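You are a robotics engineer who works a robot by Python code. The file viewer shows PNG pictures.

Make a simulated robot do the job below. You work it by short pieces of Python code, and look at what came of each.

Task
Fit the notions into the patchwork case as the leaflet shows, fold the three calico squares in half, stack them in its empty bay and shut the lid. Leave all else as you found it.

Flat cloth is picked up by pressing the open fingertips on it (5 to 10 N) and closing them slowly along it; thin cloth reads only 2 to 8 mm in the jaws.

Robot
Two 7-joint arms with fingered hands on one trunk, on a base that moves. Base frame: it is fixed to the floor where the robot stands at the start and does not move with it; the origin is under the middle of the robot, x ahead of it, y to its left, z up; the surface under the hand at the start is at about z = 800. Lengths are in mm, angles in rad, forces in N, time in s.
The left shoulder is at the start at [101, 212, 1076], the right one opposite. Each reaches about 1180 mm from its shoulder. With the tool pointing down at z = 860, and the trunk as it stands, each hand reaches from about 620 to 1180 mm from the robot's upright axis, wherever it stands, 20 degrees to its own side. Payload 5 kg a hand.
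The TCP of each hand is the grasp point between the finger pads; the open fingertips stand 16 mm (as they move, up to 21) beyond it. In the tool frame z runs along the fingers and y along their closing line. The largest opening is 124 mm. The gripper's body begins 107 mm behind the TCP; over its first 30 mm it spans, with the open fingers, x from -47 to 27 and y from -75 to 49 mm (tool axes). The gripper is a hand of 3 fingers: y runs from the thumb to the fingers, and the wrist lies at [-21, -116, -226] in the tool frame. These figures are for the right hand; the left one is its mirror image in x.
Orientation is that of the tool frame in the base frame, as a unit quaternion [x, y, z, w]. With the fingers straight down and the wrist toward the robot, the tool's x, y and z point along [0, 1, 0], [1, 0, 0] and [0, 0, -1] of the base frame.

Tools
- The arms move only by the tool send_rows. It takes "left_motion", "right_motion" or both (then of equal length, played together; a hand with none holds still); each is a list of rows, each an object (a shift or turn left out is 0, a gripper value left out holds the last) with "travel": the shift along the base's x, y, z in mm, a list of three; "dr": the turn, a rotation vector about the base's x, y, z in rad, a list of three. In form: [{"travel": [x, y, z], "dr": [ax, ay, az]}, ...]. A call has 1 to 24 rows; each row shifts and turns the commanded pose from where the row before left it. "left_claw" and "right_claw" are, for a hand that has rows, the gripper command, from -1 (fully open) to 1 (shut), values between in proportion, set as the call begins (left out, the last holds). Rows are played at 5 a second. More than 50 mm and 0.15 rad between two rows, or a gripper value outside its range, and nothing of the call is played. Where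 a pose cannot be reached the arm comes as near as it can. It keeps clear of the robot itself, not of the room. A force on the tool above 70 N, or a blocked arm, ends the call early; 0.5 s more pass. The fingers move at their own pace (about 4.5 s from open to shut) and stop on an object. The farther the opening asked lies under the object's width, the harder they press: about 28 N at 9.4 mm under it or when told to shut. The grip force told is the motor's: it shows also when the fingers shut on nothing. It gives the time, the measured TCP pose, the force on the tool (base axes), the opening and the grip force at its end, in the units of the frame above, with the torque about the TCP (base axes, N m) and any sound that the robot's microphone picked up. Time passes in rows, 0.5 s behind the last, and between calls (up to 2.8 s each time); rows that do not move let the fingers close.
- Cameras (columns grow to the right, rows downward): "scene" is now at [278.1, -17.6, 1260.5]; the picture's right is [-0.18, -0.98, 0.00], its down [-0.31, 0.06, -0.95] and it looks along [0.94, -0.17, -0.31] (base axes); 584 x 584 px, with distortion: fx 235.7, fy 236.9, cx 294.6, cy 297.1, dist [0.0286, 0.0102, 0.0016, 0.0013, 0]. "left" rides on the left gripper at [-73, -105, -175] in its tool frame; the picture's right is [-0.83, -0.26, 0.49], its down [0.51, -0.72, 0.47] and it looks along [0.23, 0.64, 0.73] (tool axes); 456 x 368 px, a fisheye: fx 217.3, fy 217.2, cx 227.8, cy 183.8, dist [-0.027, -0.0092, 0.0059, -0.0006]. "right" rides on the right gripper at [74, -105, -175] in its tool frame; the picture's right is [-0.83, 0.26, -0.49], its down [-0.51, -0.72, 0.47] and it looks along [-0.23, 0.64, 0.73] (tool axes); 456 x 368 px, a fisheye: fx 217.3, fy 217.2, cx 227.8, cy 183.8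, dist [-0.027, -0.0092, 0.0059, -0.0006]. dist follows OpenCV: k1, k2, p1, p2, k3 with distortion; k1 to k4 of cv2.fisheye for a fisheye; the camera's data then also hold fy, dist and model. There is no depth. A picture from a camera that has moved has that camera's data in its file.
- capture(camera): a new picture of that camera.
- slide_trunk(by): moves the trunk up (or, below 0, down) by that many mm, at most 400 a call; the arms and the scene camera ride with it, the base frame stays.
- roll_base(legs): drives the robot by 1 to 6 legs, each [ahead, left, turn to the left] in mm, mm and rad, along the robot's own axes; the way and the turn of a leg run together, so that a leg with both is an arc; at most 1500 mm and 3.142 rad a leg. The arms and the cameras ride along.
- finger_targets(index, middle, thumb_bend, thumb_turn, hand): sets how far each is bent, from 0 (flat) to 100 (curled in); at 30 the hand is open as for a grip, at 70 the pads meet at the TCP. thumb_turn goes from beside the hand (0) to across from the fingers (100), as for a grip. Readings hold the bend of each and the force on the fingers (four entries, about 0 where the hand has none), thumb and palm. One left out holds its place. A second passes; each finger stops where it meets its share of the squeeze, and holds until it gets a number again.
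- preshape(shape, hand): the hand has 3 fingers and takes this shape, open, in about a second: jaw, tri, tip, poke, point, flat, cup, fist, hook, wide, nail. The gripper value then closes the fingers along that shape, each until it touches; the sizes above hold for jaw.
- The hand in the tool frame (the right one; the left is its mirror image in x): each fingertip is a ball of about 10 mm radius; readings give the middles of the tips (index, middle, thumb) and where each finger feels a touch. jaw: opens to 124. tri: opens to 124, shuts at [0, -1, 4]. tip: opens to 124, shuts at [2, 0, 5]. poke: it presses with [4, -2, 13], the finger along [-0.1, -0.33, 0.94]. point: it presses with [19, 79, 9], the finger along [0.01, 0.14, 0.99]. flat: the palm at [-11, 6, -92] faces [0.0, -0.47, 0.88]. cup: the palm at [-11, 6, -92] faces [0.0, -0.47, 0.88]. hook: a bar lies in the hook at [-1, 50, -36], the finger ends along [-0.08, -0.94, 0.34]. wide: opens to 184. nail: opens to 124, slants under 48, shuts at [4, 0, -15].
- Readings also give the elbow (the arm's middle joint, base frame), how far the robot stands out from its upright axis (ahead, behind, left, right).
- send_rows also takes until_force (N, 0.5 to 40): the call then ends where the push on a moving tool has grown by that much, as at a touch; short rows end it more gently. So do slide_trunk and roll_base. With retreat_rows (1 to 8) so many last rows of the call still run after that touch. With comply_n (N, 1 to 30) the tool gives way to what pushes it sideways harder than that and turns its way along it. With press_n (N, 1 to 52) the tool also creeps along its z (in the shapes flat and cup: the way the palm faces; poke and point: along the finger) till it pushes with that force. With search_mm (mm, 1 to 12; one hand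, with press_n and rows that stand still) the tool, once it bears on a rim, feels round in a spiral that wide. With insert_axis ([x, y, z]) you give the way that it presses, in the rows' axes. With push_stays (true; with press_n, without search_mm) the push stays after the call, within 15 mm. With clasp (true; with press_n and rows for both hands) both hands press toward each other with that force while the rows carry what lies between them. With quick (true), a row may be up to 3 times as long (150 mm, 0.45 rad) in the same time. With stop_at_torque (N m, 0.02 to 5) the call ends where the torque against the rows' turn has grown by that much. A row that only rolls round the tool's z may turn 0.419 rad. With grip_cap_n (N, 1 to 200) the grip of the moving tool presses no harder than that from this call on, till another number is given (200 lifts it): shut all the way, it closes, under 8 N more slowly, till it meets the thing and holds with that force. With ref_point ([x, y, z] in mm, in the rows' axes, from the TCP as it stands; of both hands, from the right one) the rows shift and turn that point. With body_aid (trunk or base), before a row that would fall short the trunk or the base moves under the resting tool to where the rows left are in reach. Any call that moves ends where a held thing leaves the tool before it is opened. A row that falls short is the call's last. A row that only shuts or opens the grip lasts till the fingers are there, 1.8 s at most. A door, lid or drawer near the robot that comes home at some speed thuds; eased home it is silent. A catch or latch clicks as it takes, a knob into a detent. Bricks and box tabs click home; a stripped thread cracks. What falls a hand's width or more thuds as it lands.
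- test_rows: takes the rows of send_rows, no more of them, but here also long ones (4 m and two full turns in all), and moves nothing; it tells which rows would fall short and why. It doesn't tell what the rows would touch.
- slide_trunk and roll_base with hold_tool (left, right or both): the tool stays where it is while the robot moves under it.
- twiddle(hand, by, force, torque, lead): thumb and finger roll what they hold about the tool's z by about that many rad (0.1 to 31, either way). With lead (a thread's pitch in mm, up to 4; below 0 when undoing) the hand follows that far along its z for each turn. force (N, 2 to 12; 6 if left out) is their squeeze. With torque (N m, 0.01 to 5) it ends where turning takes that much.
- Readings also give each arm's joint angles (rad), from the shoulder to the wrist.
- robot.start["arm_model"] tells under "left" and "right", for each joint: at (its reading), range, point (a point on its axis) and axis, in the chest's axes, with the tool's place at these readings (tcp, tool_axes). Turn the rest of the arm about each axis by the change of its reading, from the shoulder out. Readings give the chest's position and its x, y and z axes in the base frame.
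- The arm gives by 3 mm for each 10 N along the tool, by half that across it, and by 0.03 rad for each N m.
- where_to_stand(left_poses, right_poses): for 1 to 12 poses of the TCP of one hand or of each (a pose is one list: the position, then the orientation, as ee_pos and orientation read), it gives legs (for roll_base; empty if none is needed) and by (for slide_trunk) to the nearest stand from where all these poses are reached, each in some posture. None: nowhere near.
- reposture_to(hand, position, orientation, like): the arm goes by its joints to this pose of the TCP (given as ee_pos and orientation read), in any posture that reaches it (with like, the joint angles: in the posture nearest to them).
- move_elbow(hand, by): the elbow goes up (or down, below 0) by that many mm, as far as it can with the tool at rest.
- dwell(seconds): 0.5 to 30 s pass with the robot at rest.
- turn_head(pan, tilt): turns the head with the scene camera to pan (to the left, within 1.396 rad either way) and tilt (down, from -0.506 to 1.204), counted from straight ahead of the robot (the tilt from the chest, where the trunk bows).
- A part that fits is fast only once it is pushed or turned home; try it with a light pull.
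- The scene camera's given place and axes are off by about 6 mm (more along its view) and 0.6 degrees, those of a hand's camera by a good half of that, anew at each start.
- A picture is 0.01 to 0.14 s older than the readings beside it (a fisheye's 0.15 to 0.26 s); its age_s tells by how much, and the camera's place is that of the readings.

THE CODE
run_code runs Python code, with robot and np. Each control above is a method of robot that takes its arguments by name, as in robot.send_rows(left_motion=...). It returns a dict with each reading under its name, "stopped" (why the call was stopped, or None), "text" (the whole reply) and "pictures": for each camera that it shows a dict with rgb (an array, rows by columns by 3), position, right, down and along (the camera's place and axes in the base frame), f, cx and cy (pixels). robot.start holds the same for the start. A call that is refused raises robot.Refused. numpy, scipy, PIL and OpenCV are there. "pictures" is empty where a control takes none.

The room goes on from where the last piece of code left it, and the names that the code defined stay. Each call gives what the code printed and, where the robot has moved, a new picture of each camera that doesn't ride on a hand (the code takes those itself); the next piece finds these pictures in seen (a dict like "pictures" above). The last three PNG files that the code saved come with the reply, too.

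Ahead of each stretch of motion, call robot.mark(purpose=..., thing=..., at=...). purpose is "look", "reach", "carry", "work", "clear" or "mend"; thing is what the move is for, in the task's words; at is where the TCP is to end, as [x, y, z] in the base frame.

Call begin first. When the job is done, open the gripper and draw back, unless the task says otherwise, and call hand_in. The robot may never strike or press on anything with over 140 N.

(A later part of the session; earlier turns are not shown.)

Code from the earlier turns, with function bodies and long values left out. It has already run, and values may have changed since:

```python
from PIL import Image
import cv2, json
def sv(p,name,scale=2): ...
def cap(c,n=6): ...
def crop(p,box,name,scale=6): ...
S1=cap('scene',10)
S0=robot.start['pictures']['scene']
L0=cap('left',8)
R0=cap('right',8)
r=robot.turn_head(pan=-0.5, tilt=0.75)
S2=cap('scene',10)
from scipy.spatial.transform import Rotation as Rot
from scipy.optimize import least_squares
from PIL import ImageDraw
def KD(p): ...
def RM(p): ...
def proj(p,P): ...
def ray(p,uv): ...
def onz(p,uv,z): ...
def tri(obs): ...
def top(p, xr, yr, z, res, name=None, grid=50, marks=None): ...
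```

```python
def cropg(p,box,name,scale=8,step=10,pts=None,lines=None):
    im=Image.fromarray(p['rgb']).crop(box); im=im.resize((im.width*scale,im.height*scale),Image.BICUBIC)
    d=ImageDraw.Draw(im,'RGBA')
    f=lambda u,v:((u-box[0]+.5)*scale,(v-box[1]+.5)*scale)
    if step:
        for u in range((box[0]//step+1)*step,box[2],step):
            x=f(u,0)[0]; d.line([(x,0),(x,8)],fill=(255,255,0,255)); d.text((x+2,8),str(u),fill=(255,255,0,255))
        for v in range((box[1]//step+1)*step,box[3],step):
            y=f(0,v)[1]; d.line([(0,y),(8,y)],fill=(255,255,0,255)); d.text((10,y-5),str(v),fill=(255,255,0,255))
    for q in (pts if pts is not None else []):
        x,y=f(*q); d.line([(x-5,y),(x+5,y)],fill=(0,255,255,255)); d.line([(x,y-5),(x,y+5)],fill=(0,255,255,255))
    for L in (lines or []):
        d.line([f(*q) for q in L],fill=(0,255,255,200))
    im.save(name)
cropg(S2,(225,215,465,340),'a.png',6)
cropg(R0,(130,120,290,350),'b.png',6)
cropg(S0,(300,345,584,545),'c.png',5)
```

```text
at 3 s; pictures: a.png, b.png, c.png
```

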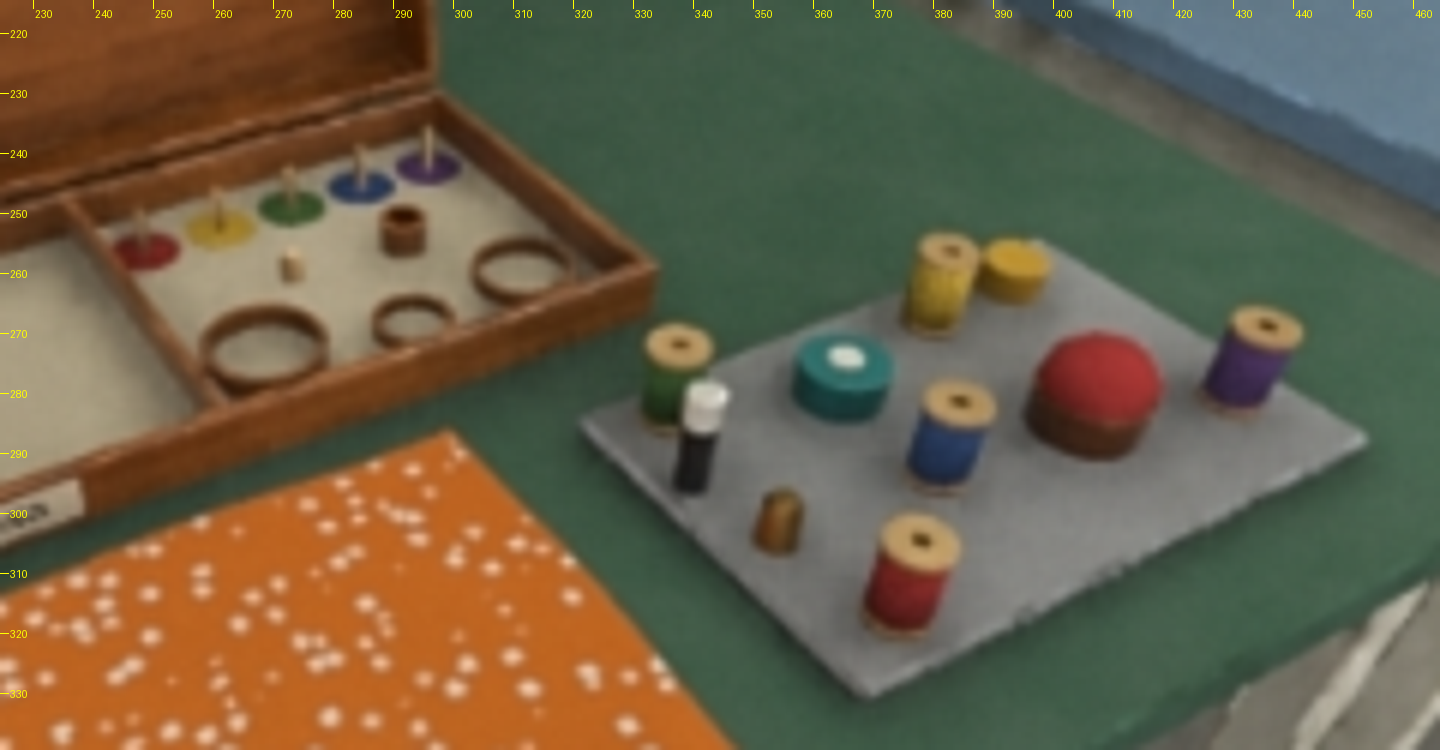

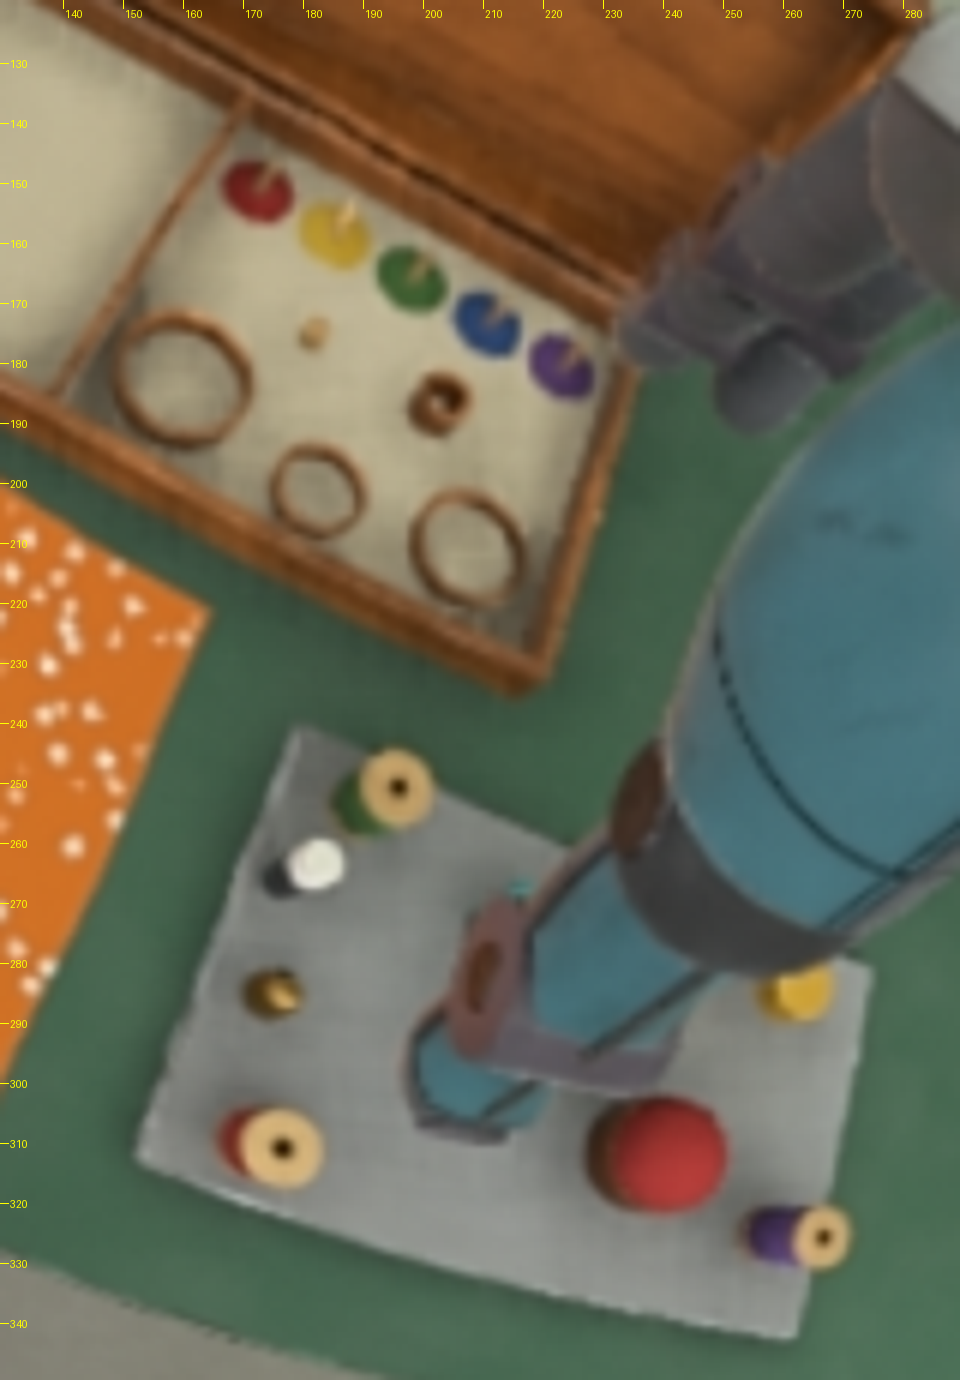

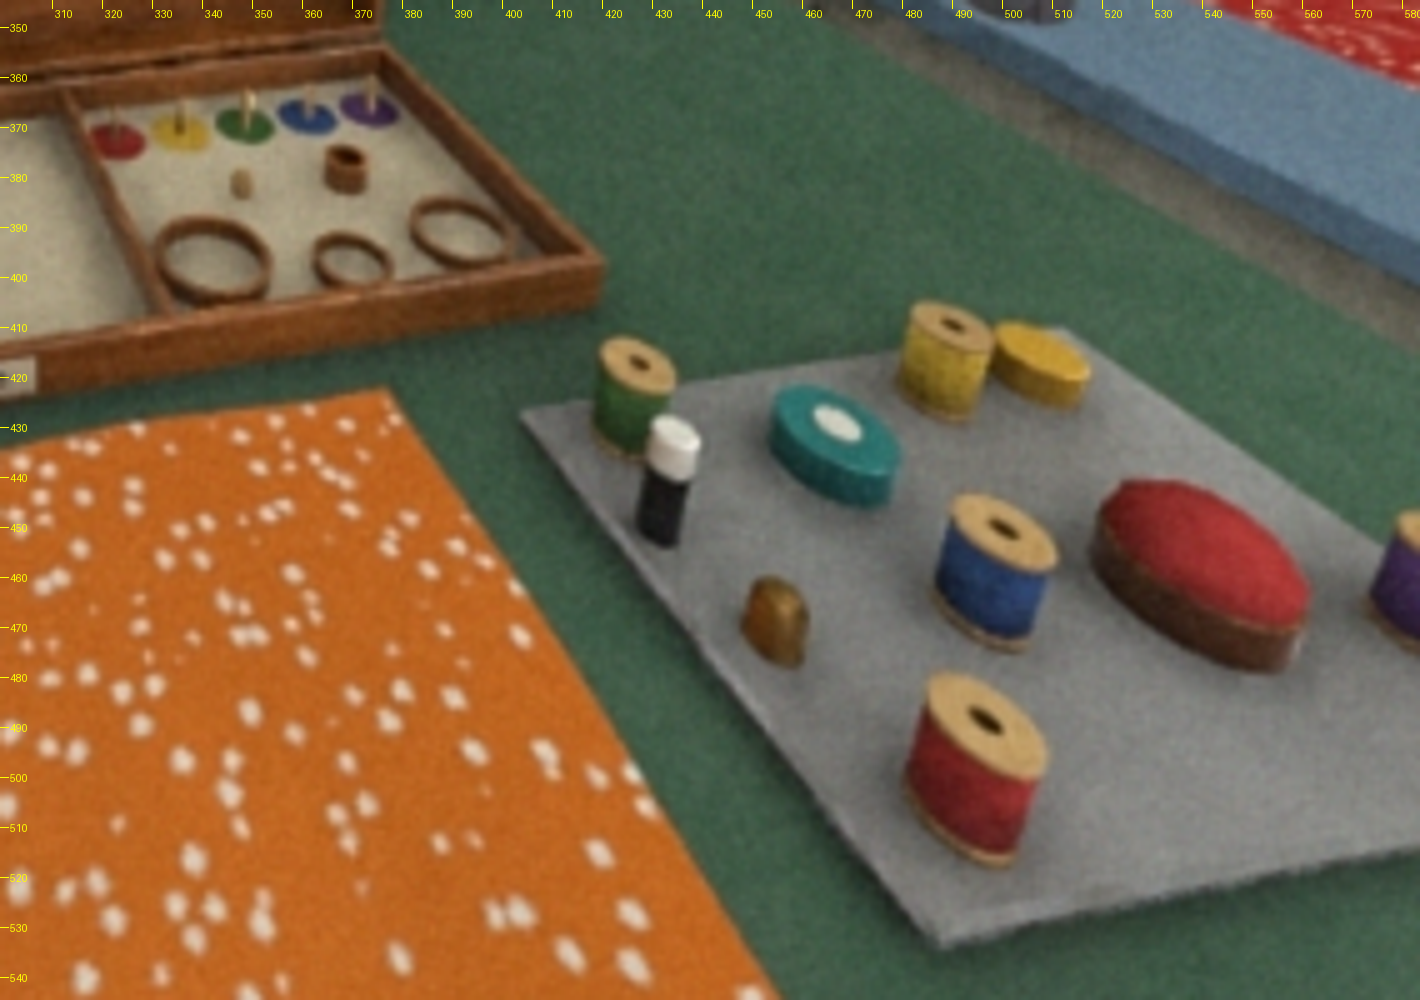

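```python
def corr(p,x):
    # x: 6 (shift in cam axes mm, rotvec in cam axes)
    q=dict(p); R=RM(p); q['position']=np.array(p['position'])+R.T@x[:3]
    R2=(R.T@Rot.from_rotvec(x[3:6]).as_matrix()).T
    q['right'],q['down'],q['along']=R2; return q
def patch(p,c,z,half,res=1.0):
    g=np.arange(half,-half-1e-6,-res); X,Y=np.meshgrid(c[0]+g,c[1]+g,indexing='ij')
    uv=proj(p,np.stack([X,Y,np.full_like(X,z)],-1)).astype(np.float32)
    h,w=p['rgb'].shape[:2]
    ok=(uv[...,0].min()>1 and uv[...,1].min()>1 and uv[...,0].max()<w-2 and uv[...,1].max()<h-2)
    return cv2.remap(p['rgb'].astype(np.float32),uv[...,0],uv[...,1],cv2.INTER_CUBIC),ok
def match(pa,pb,c,z,half=22,srch=20,res=1.0):
    A,oka=patch(pa,c,z,half,res); B,okb=patch(pb,c,z,half+srch,res)
    if not(oka and okb): return None
    A=cv2.GaussianBlur(A,(0,0),1.2/res); B=cv2.GaussianBlur(B,(0,0),1.2/res)
    m=cv2.matchTemplate(B,A,cv2.TM_CCOEFF_NORMED); _,mx,_,(j,i)=cv2.minMaxLoc(m)
    if i in(0,m.shape[0]-1) or j in (0,m.shape[1]-1): return None
    di=.5*(m[i-1,j]-m[i+1,j])/(m[i-1,j]-2*m[i,j]+m[i+1,j]); dj=.5*(m[i,j-1]-m[i,j+1])/(m[i,j-1]-2*m[i,j]+m[i,j+1])
    P=np.array([c[0]+srch-(i+di)*res,c[1]+srch-(j+dj)*res,z])
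    return mx,proj(pb,P),P
V={'S0':S0,'S1':S1,'S2':S2,'L0':L0,'R0':R0}
obs=[] # (view, pointname, uv, sigma)
PT={}
def addplanar(ref,cs,pref,views,z=800,thr=.85):
    for k,c in enumerate(cs):
        nm=f'{pref}{k}'; got=[]
        for v in views:
            if v==ref: continue
            m=match(V[ref],V[v],c,z)
            if m and m[0]>thr: got.append((v,nm,m[1],0.3))
        if got:
            obs.append((ref,nm,proj(V[ref],[c[0],c[1],z]),0.3)); obs.extend(got); PT[nm]=np.array([c[0],c[1],z],float)
addplanar('S2',[(x,y) for x in np.linspace(440,675,6) for y in np.linspace(-50,-285,6)],'c_or',V)
addplanar('S1',[(x,y) for x in np.linspace(430,660,6) for y in np.linspace(270,505,6)],'c_pk',V)
addplanar('S2',[(673,232),(675,-13),(427,230),(429,-16)],'c_bl',V,thr=.9)
from collections import Counter
print(Counter((o[0],o[1][:4]) for o in obs))
cropg(L0,(200,10,456,290),'a.png',5)
cropg(R0,(30,15,300,250),'b.png',5)
cropg(S2,(55,145,345,345),'c.png',5)
```

```text
Counter({('S2', 'c_or'): 36, ('R0', 'c_or'): 36, ('S0', 'c_or'): 25, ('S1', 'c_or'): 16, ('L0', 'c_or'): 11, ('S1', 'c_pk'): 11, ('L0', 'c_pk'): 11, ('S0', 'c_pk'): 3, ('S2', 'c_bl'): 3, ('S1', 'c_bl'): 3, ('S0', 'c_bl'): 2, ('R0', 'c_bl'): 2, ('L0', 'c_bl'): 1})
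at 3 s; pictures: a.png, b.png, c.png
```

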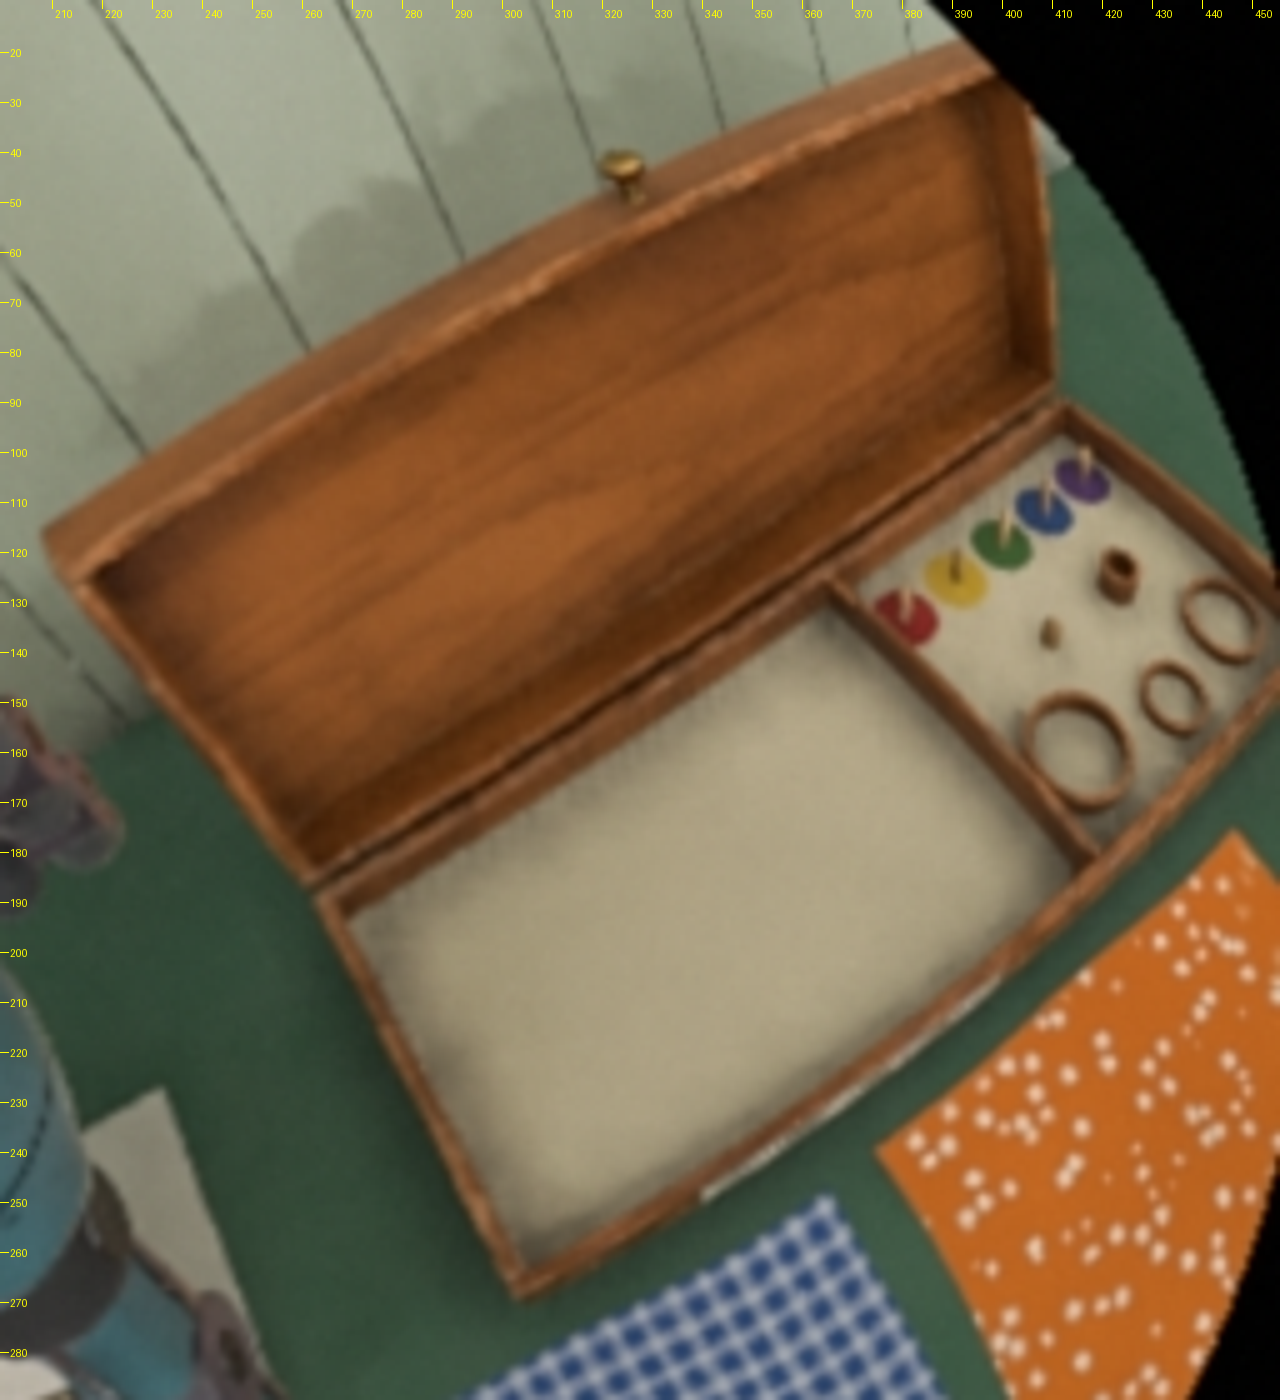

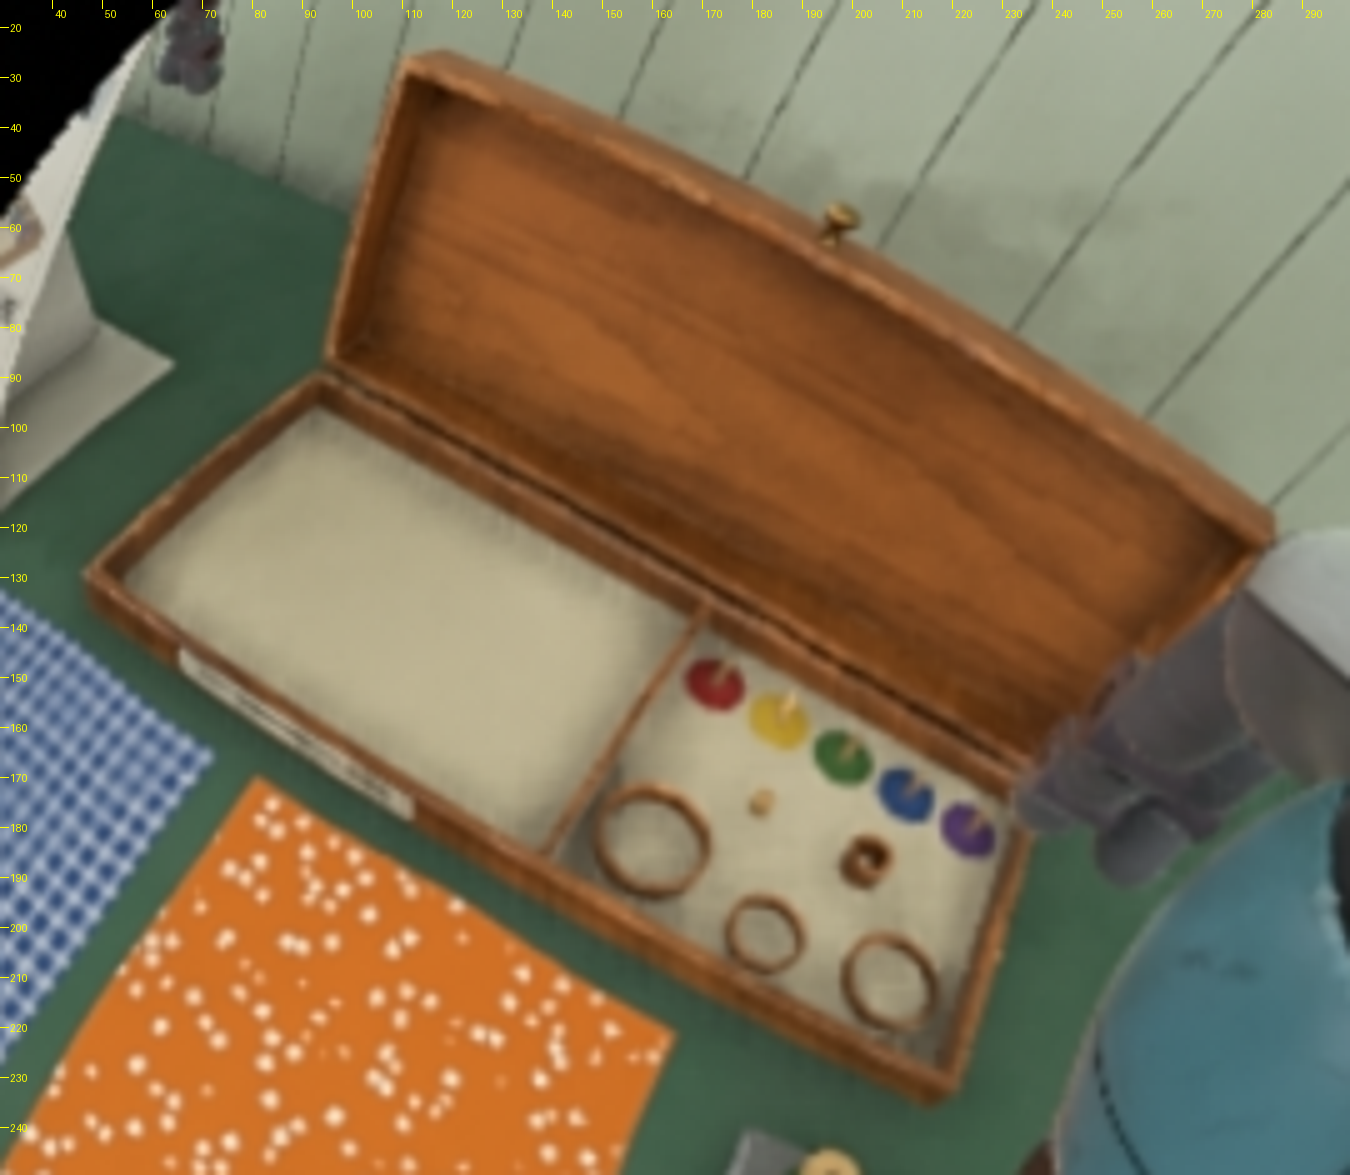

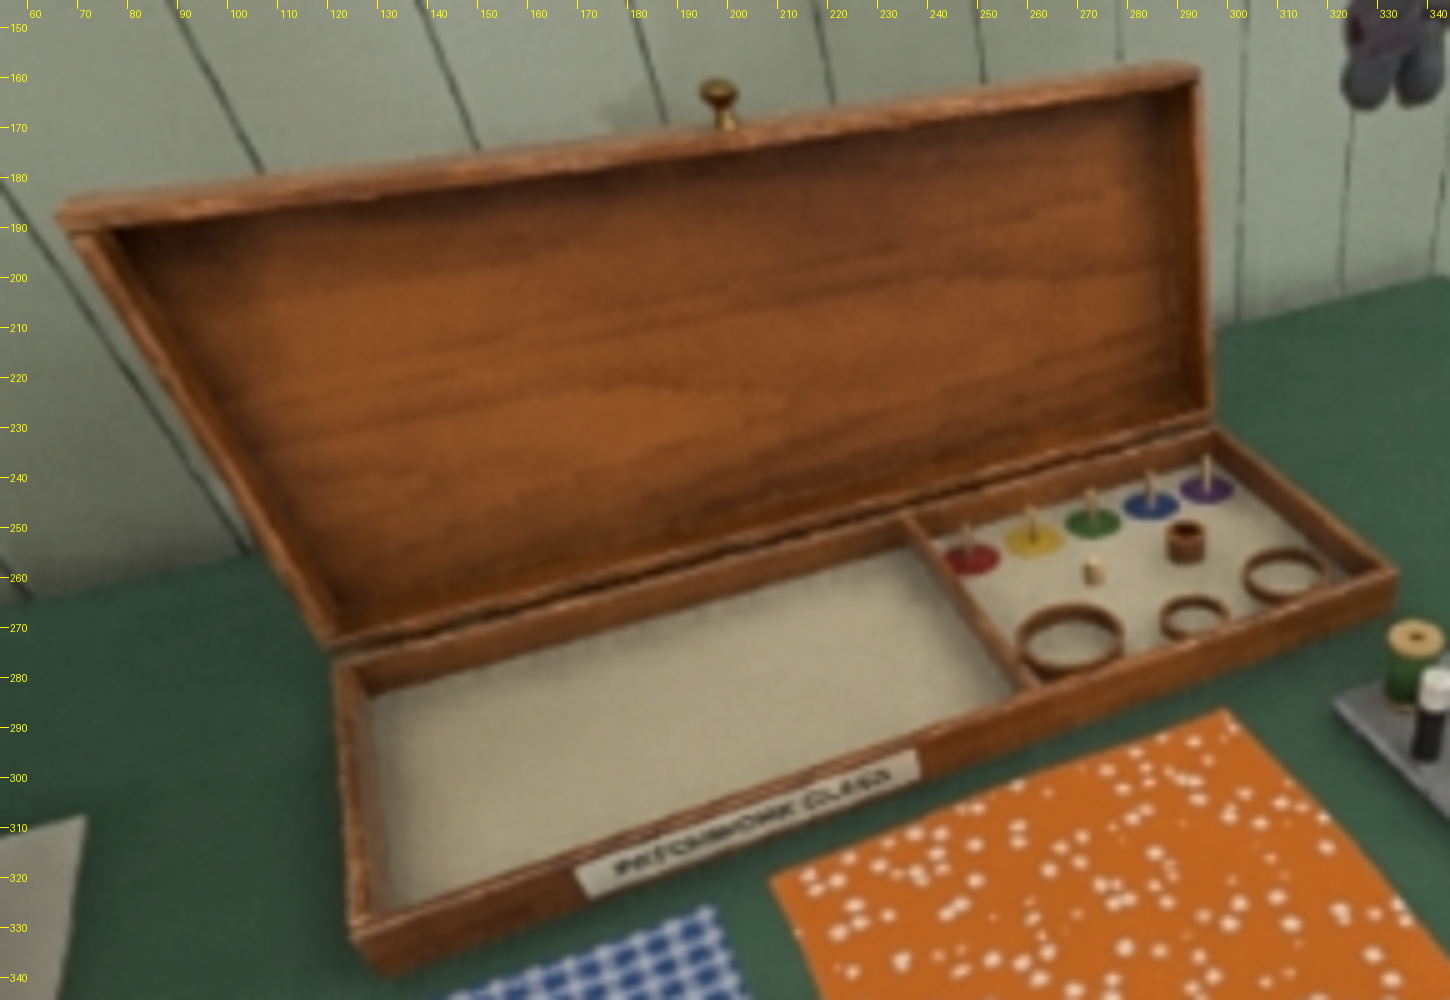

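```python
def uvc(box0,scale,x,y): return np.array([box0[0]+x/scale-.5,box0[1]+y/scale-.5])
def add(v,box0,scale,d,sig=0.5):
    for k,(x,y) in d.items(): obs.append((v,k,uvc(box0,scale,x,y),sig))
add('S2',(225,215),6,dict(dR=(145,251),dY=(222,229),dG=(292,207),dB=(361,187),dP=(428,167),hG=(680,344),hR=(921,540),hP=(1267,326),hB=(959,401),hY=(950,251),
    ncap=(707,393),m1=(581,424),m2=(869,695),m3=(1368,437),m4=(1038,240),wax=(1016,259),tape=(846,357),sock=(403,216),tpeg=(292,257)))
add('R0',(130,120),6,dict(dR=(258,192),dY=(335,235),dG=(412,279),dB=(488,324),dP=(562,367),hG=(398,788),hR=(283,1149),hP=(823,1238),ncap=(318,862),
    m1=(298,723),m2=(135,1159),m3=(797,1340),m4=(874,968),wax=(803,990),sock=(443,398),tpeg=(316,330)))
add('S0',(300,345),5,dict(dR=(117,142),dY=(181,134),dG=(245,126),dB=(307,117),dP=(369,110),hG=(639,364),hR=(985,720),hB=(1003,529),hY=(952,325),ncap=(675,432),
    m1=(520,413),m2=(941,945),m4=(1061,328),wax=(1041,350),tape=(838,424),sock=(346,156)))
add('L0',(200,10),5,dict(dR=(907,618),dY=(955,580),dG=(1001,544),dB=(1044,511),dP=(1083,481),sock=(1120,566),knob=(621,163),kFL=(518,1293),kBL=(316,901),kBR=(1066,400),lTL=(73,590),lTL2=(42,533),dvB=(828,578),dvF=(1095,860),lf=(165,1087)))
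add('R0',(30,15),5,dict(knob=(842,215),kFL=(84,573),kBL=(322,370),kFR=(955,1085),lTL=(403,62),lTL2=(443,50),lTR=(1271,542),lTR2=(1274,514),dvB=(708,606),dvF=(547,853),lf=(176,365)))
add('S2',(55,145),5,dict(knob=(718,92),kFL=(349,935),kBL=(333,660),kBR=(1218,428),kFR=(1398,571),lTL=(57,215),lTR=(1199,71),dvB=(905,513),dvF=(1034,687),lf=(86,815)))
CAM={'S0':'s','S1':'s','S2':'s','L0':'l','R0':'r'}
def BA(verbose=True):
    global MX,PT,ZT
    names=sorted({o[1] for o in obs})
    for n in names:
        if n not in PT: PT[n]=tri([(V[o[0]],o[2]) for o in obs if o[1]==n])[0]
    idx={n:i for i,n in enumerate(names)}
    planar=np.array([n.startswith('c_') for n in names])
    byv={v:([idx[o[1]] for o in obs if o[0]==v],np.array([o[2] for o in obs if o[0]==v]),np.array([o[3] for o in obs if o[0]==v])) for v in V if any(o[0]==v for o in obs)}
    pri={'s':np.array([4,4,8,.007,.007,.007]),'l':np.array([4,4,4,.006,.006,.006]),'r':np.array([4,4,4,.006,.006,.006])}
    def f(x):
        m={'s':x[0:6],'l':x[6:12],'r':x[12:18]}; zt=x[18]; P=x[19:].reshape(-1,3)
        res=[m[k]/pri[k] for k in m]+[[(zt-800)/15],(P[planar,2]-zt)/.5]
        for v,(ii,uv,sg) in byv.items():
            res.append(((proj(corr(V[v],m[CAM[v]]),P[ii])-uv)/sg[:,None]).ravel())
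        return np.concatenate(res)
    x0=np.concatenate([np.zeros(18),[800],np.array([PT[n] for n in names]).ravel()])
    s=least_squares(f,x0,loss='soft_l1',x_scale='jac',max_nfev=40)
    x=s.x; MX={'s':x[0:6],'l':x[6:12],'r':x[12:18]}; ZT=x[18]
    for n,P in zip(names,x[19:].reshape(-1,3)): PT[n]=P
    if verbose:
        np.set_printoptions(precision=4,suppress=True); print(MX,ZT,np.sqrt(np.mean(s.fun**2)))
        for n in names:
            if not n.startswith('c_'): print(n,PT[n].round(1),[ (o[0],np.round(proj(corr(V[o[0]],MX[CAM[o[0]]]),PT[n])-o[2],1).tolist()) for o in obs if o[1]==n])
BA()
```

```text
{'s': array([-0.9795, -2.6552, -2.7907,  0.0046,  0.0001, -0.0011]), 'l': array([ 0.6091, -0.4127, -0.3144, -0.0042,  0.0001,  0.0012]), 'r': array([-1.7559,  3.1721,  6.7805,  0.0018, -0.0115, -0.0004])} 800.7566684482248 0.38259227314829386
dB [ 893.1 -347.8  809.1] [('S2', [-0.0, -0.0]), ('R0', [-0.0, 0.0]), ('S0', [0.1, -0.0]), ('L0', [-0.0, 0.1])]
dG [ 892.6 -304.6  808.5] [('S2', [-0.1, 0.1]), ('R0', [0.1, 0.1]), ('S0', [-0.1, -0.2]), ('L0', [0.0, 0.1])]
dP [ 893.3 -390.9  809.7] [('S2', [-0.1, 0.0]), ('R0', [-0.0, 0.1]), ('S0', [0.0, -0.1]), ('L0', [-0.0, 0.0])]
dR [ 888.4 -217.8  809.6] [('S2', [0.1, -0.0]), ('R0', [0.1, -0.0]), ('S0', [-0.0, -0.2]), ('L0', [-0.0, 0.2])]
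dY [ 891.3 -261.3  808.2] [('S2', [-0.3, 0.1]), ('R0', [0.1, 0.2]), ('S0', [0.0, -0.2]), ('L0', [0.1, 0.1])]
dvB [ 920.4 -188.5  832. ] [('L0', [0.3, -0.0]), ('R0', [0.2, -0.7]), ('S2', [-0.1, 0.6])]
dvF [ 724.9 -194.9  830.2] [('L0', [0.0, -1.2]), ('R0', [-0.5, 0.1]), ('S2', [0.0, 0.2])]
hB [ 550.6 -450.5  858.2] [('S2', [0.0, -0.0]), ('S0', [-0.0, 0.0])]
hG [ 641.1 -378.3  853. ] [('S2', [0.1, 0.2]), ('R0', [-0.0, -0.0]), ('S0', [-0.0, -0.1])]
hP [ 529.8 -610.1  853.4] [('S2', [0.1, -0.0]), ('R0', [-0.1, -0.1])]
hR [ 500.6 -385.3  852.6] [('S2', [0.1, 0.0]), ('R0', [-0.0, -0.1]), ('S0', [0.0, -0.0])]
hY [ 644.1 -537.8  849.5] [('S2', [-0.0, 0.0]), ('S0', [0.0, -0.0])]
kBL [919.9 123.1 832.5] [('L0', [-0.0, -0.5]), ('R0', [-0.6, 0.1]), ('S2', [0.0, 0.1])]
kBR [ 931.  -420.9  831. ] [('L0', [-0.0, 0.0]), ('S2', [0.0, -0.0])]
kFL [707.9 117.8 831.4] [('L0', [-0.4, 0.5]), ('R0', [-0.0, -0.2]), ('S2', [0.8, -0.1])]
kFR [ 725.8 -427.4  829.5] [('R0', [0.1, 0.4]), ('S2', [-0.7, -0.1])]
knob [ 968.6 -147.8 1062.5] [('L0', [0.0, 0.4]), ('R0', [0.1, 0.2]), ('S2', [-0.1, -0.4])]
lTL [ 928.   120.3 1050.1] [('L0', [-0.2, -0.7]), ('R0', [-2.5, 0.0]), ('S2', [0.1, 0.2])]
lTL2 [ 978.9  124.5 1044.2] [('L0', [0.0, 0.0]), ('R0', [0.0, -0.1])]
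lTR [ 959.5 -419.1 1045.8] [('R0', [0.0, 0.6]), ('S2', [-0.5, -0.2])]
lTR2 [1119.8 -458.1  986.2] [('R0', [-0.0, -0.0])]
lf [886.8 238.  802.6] [('L0', [-0.2, 0.2]), ('R0', [0.1, 0.0]), ('S2', [0.1, -0.1])]
m1 [ 663.7 -343.6  807.1] [('S2', [-0.7, -0.4]), ('R0', [0.1, 0.2]), ('S0', [0.1, 0.2])]
m2 [ 475.3 -349.9  808.1] [('S2', [0.0, 0.7]), ('R0', [0.1, 0.9]), ('S0', [-0.1, -0.3])]
m3 [ 485.  -645.1  809.4] [('S2', [0.3, -0.0]), ('R0', [-0.2, -0.4])]
m4 [ 673.1 -642.5  807.2] [('S2', [0.1, 0.0]), ('R0', [-0.1, -0.1]), ('S0', [0.0, -0.0])]
ncap [ 598.6 -358.3  864.1] [('S2', [-0.1, -0.1]), ('R0', [-0.0, -0.1]), ('S0', [0.1, 0.1])]
sock [ 828.  -339.8  826.9] [('S2', [-0.1, 0.2]), ('R0', [0.3, -0.5]), ('S0', [0.0, 0.1]), ('L0', [0.3, 0.1])]
tape [ 610.8 -447.9  841.6] [('S2', [0.1, -0.0]), ('S0', [-0.1, 0.0])]
tpeg [ 824.  -274.9  824.9] [('S2', [0.1, 0.1]), ('R0', [-0.0, -0.1])]
wax [ 641.  -585.   832.2] [('S2', [0.3, -0.1]), ('R0', [-0.2, -0.5]), ('S0', [0.1, 0.1])]
at 3 s; pictures: none, as the robot has not moved
```

```python
def C(p,cam): return corr(p,MX[cam])
def circ(c,r,z,n=40):
    t=np.linspace(0,2*np.pi,n); return np.stack([c[0]+r*np.cos(t),c[1]+r*np.sin(t),np.full(n,z)],-1)
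def over(p,box,name,cyl,scale=8,pts=None,extra=None):
    L=[]
    for (x,y,r,z0,z1) in cyl:
        L.append(proj(p,circ((x,y),r,z0))); L.append(proj(p,circ((x,y),r,z1)))
    for e in (extra or []): L.append(proj(p,np.array(e,float)))
    cropg(p,box,name,scale,lines=L,pts=None if pts is None else proj(p,np.array(pts,float)))
s2=C(S2,'s'); s0=C(S0,'s'); r0=C(R0,'r'); l0=C(L0,'l'); s1=C(S1,'s')
o=lambda n:[ob[2] for ob in obs if ob[1]==n and ob[0]=='S2'][0]
print('blue',onz(s2,o('hB'),853),'yel',onz(s2,o('hY'),853))
for z in (824,828,832): print(z,'tape',onz(s2,o('tape'),z),'wax',onz(s2,o('wax'),z))
print(tri([(s2,uvc((225,215),6,1097,385)),(r0,uvc((130,120),6,665,1156))]))
print(tri([(s2,uvc((225,215),6,777,535)),(r0,uvc((130,120),6,267,993))]))
OB={'R':(500.6,-385.3,16,808,853),'G':(641.1,-378.3,16,808,853),'P':(529.8,-610.1,16,808,853),'B':(554.8,-456.3,16,808,853),'Y':(640.6,-533.2,16,808,853),
'needle':(598.6,-358.3,8,808,864),'tape':(622.5,-461.5,25,808,829),'wax':(646,-592,18,808,826),'pin':(548,-545,28,808,830),'thim':(556,-371,10,808,830)}
over(s2,(315,240,460,340),'a.png',OB.values(),9)
over(r0,(145,235,285,350),'b.png',OB.values(),9)
over(s0,(400,400,584,540),'c.png',OB.values(),7)
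```

```text
blue [ 554.816 -456.191  853.   ] yel [ 640.4433 -533.2352  853.    ]
824 tape [ 626.9838 -466.3604  824.    ] wax [ 649.1274 -595.4154  824.    ]
828 tape [ 623.2845 -462.0971  828.    ] wax [ 645.2064 -589.8594  828.    ]
832 tape [ 619.5853 -457.8338  832.    ] wax [ 641.2853 -584.3034  832.    ]
(array([ 548.8311, -537.1729,  835.0456]), [array([ 0.1, -0. ]), array([-0.1, -0.1])])
(array([ 556.4881, -370.6452,  814.1267]), [array([-0.2, -0. ]), array([0.1, 0.2])])
at 3 s; pictures: a.png, b.png, c.png
```

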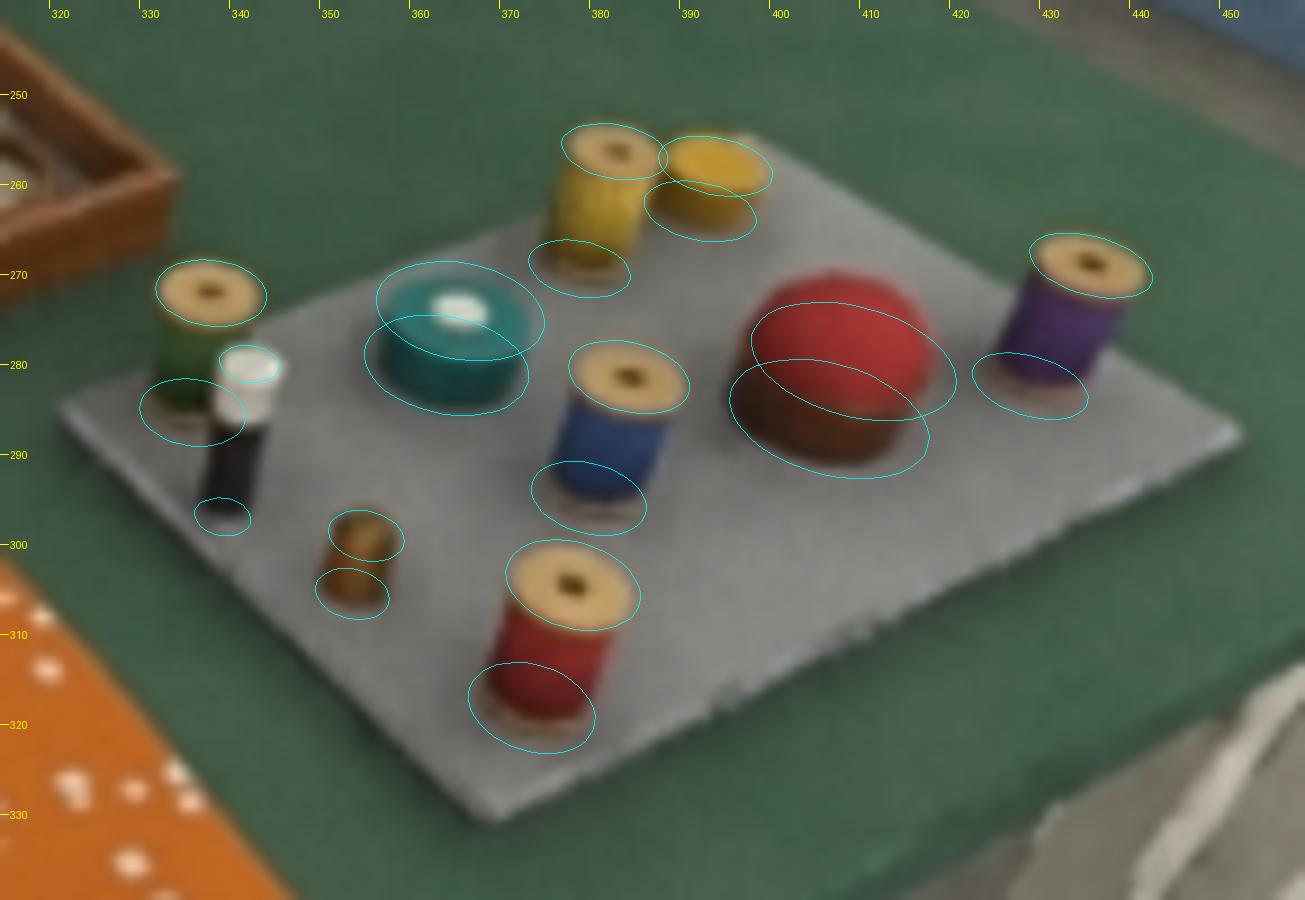

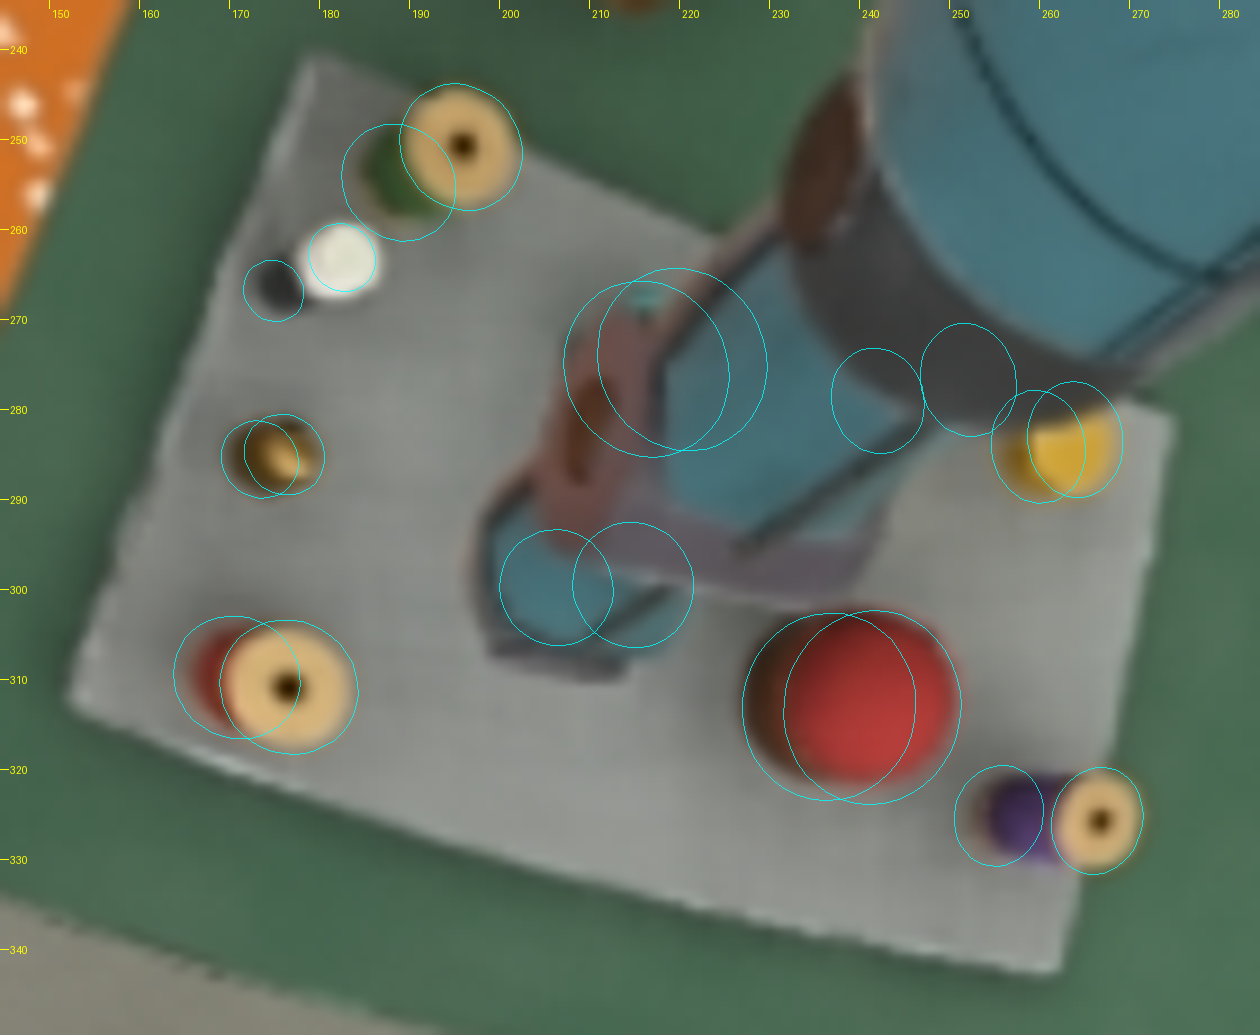

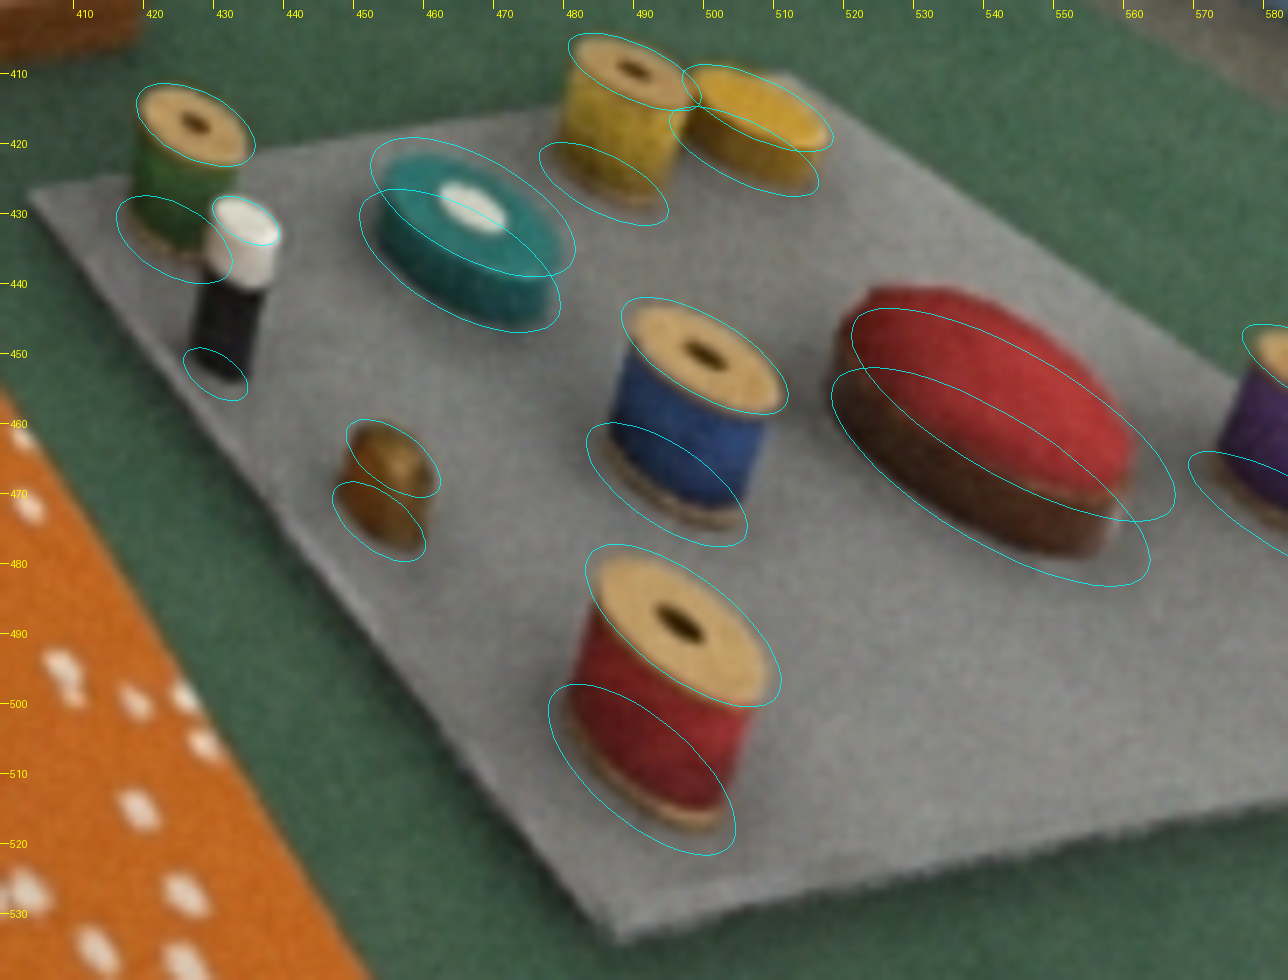

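```python
np.set_printoptions(precision=2,suppress=True)
ST=dict(r)
R_DOWN=Rot.from_matrix(np.array([[0,1,0],[1,0,0],[0,0,-1]],float).T)
def ori(yaw=0,pitch=0,roll=0):
    # yaw about z (deg); pitch>0 : fingertips swing forward (wrist back/down); roll about the closing line
    return Rot.from_euler('z',yaw,degrees=True)*Rot.from_euler('y',-pitch,degrees=True)*Rot.from_euler('x',roll,degrees=True)*R_DOWN
def pose(h): return np.array(ST[h+'_ee_pos'],float),Rot.from_quat(ST[h+'_orientation'])
def upd(r):
    global ST
    ST=dict(ST); ST.update({k:v for k,v in r.items() if k!='pictures'}); return r
def show(h,r=None):
    p,R=pose(h); e=(R*R_DOWN.inv()).as_euler('ZYX',degrees=True)
    print(f"[{h}] t={ST['t']} p={p} yaw/pitch/roll={e*np.array([1,-1,1])} F={ST[h+'_wrist_force']} T={ST[h+'_ft_torque']} open={ST[h+'_opening']} grip={ST[h+'_grip_force']} ff={ST[h+'_finger forces']} stopped={ST.get('stopped')}")
    if r is not None:
        known=set(k.split(':')[0] for k in robot.start['text'].split('\n'))
        for line in r['text'].split('\n'):
            if line.split(':')[0] not in known: print('   >',line)
def claw(mm): return float(np.clip(1-2*mm/124,-1,1))
def rows_from(Ps,Rs):
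    return [{'travel':[float(v) for v in Ps[i+1]-Ps[i]],'dr':[float(v) for v in (Rs[i+1]*Rs[i].inv()).as_rotvec()]} for i in range(len(Ps)-1)]
def plan(h,wps,step=40,astep=0.12,n=None,blend=30,start=None,ease=True):
    """wps: list of (pos,Rot or None). corner-rounded path, eased."""
    from scipy.spatial.transform import Slerp
    p0,R0_=start if start is not None else pose(h)
    P=[np.array(p0,float)]; Rs=[R0_]
    for p,R in wps: P.append(np.array(p,float)); Rs.append(R if R is not None else Rs[-1])
    L=[max(np.linalg.norm(P[i+1]-P[i]),(Rs[i+1]*Rs[i].inv()).magnitude()*step/astep,1e-3) for i in range(len(P)-1)]
    S=np.concatenate([[0],np.cumsum(L)]); sl=Slerp(S,Rot.concatenate(Rs))
    def lin(s): return np.array([np.interp(s,S,[q[k] for q in P]) for k in range(3)])
    def pos(s):
        for i in range(1,len(P)-1):
            b=min(blend,L[i-1]/2,L[i]/2)
            if abs(s-S[i])<b:
                t=(s-S[i]+b)/(2*b); return (1-t)**2*lin(S[i]-b)+2*t*(1-t)*P[i]+t*t*lin(S[i]+b)
        return lin(s)
    def prof(n):
        w=np.ones(n)
        if ease and n>=3: w[0]=.5; w[-1]=.4
        if ease and n>=6: w[1]=.85; w[-2]=.75; w[-1]=.3
        return w/w.sum()
    if n is None:
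        n=1
        while prof(n).max()*S[-1]>step: n+=1
    ss=np.clip(np.concatenate([[0],np.cumsum(prof(n))])*S[-1],0,S[-1])
    return rows_from([pos(s) for s in ss],[sl(s) for s in ss])
LOG=[]
def send(h,rows,cl=None,quiet=False,**kw):
    r=None
    for i in range(0,len(rows),24):
        a={h+'_motion':rows[i:i+24]}
        if cl is not None: a[h+'_claw']=cl
        r=upd(robot.send_rows(**a,**kw))
        if r['stopped']: break
    if not quiet: show(h,r)
    return r
def go(h,wps,cl=None,step=40,astep=.12,n=None,blend=30,ease=True,**kw):
    return send(h,plan(h,wps,step,astep,n,blend,ease=ease),cl,**kw)
def still(n): return [{'travel':[0,0,0],'dr':[0,0,0]} for i in range(n)]
def test(h,wps):
    p,R=pose(h); Ps=[p]+[np.array(w[0],float) for w in wps]; Rs=[R]+[w[1] for w in wps]
    r=robot.test_rows(**{h+'_motion':rows_from(Ps,Rs)}); print(r['text']); return r
t=test('right',[((530,-610,920),ori(0)),((530,-610,848),ori(0)),((530,-610,920),ori(0)),((892,-391,920),ori(15)),((892,-391,845),ori(15))])
t=test('right',[((555,-456,920),ori(0)),((555,-456,848),ori(0)),((555,-456,920),ori(0)),((892,-348,920),ori(0)),((892,-348,845),ori(0))])
t=test('right',[((500,-385,920),ori(0)),((500,-385,848),ori(0)),((500,-385,920),ori(0)),((892,-218,920),ori(0)),((892,-218,845),ori(0))])
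t=test('right',[((641,-378,920),ori(30)),((641,-378,848),ori(30)),((641,-378,920),ori(30)),((892,-305,920),ori(0)),((892,-305,845),ori(0))])
t=test('right',[((556,-371,920),ori(0)),((556,-371,825),ori(0))])
print(t.keys())
```

```text
every row is in reach
right fingertips at the last pose, as now bent (base frame): [[958.0, -364.0, 841.0], [966.0, -388.0, 840.0], [822.0, -410.0, 843.0]]
every row is in reach
right fingertips at the last pose, as now bent (base frame): [[963.0, -339.0, 841.0], [964.0, -364.0, 840.0], [820.0, -348.0, 843.0]]
right hand would fall short: row 1, 2, 3 (row 1: joint 4 at its end (1 is at the shoulder); short by 10.0 mm and 0.0 rad; another posture of the arm reaches the last pose; with body_aid the robot looks for a place from which the rows are in reach)
right fingertips at the last pose, as now bent (base frame): [[963.0, -209.0, 841.0], [964.0, -234.0, 840.0], [820.0, -218.0, 843.0]]
every row is in reach
right fingertips at the last pose, as now bent (base frame): [[963.0, -296.0, 841.0], [964.0, -321.0, 840.0], [820.0, -305.0, 843.0]]
every row is in reach
right fingertips at the last pose, as now bent (base frame): [[627.0, -362.0, 821.0], [628.0, -387.0, 820.0], [484.0, -371.0, 823.0]]
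dict_keys(['stopped', 'text', 'every row is in reach', 'right fingertips at the last pose, as now bent (base frame)', 'pictures'])
at 3 s; pictures: scene
```

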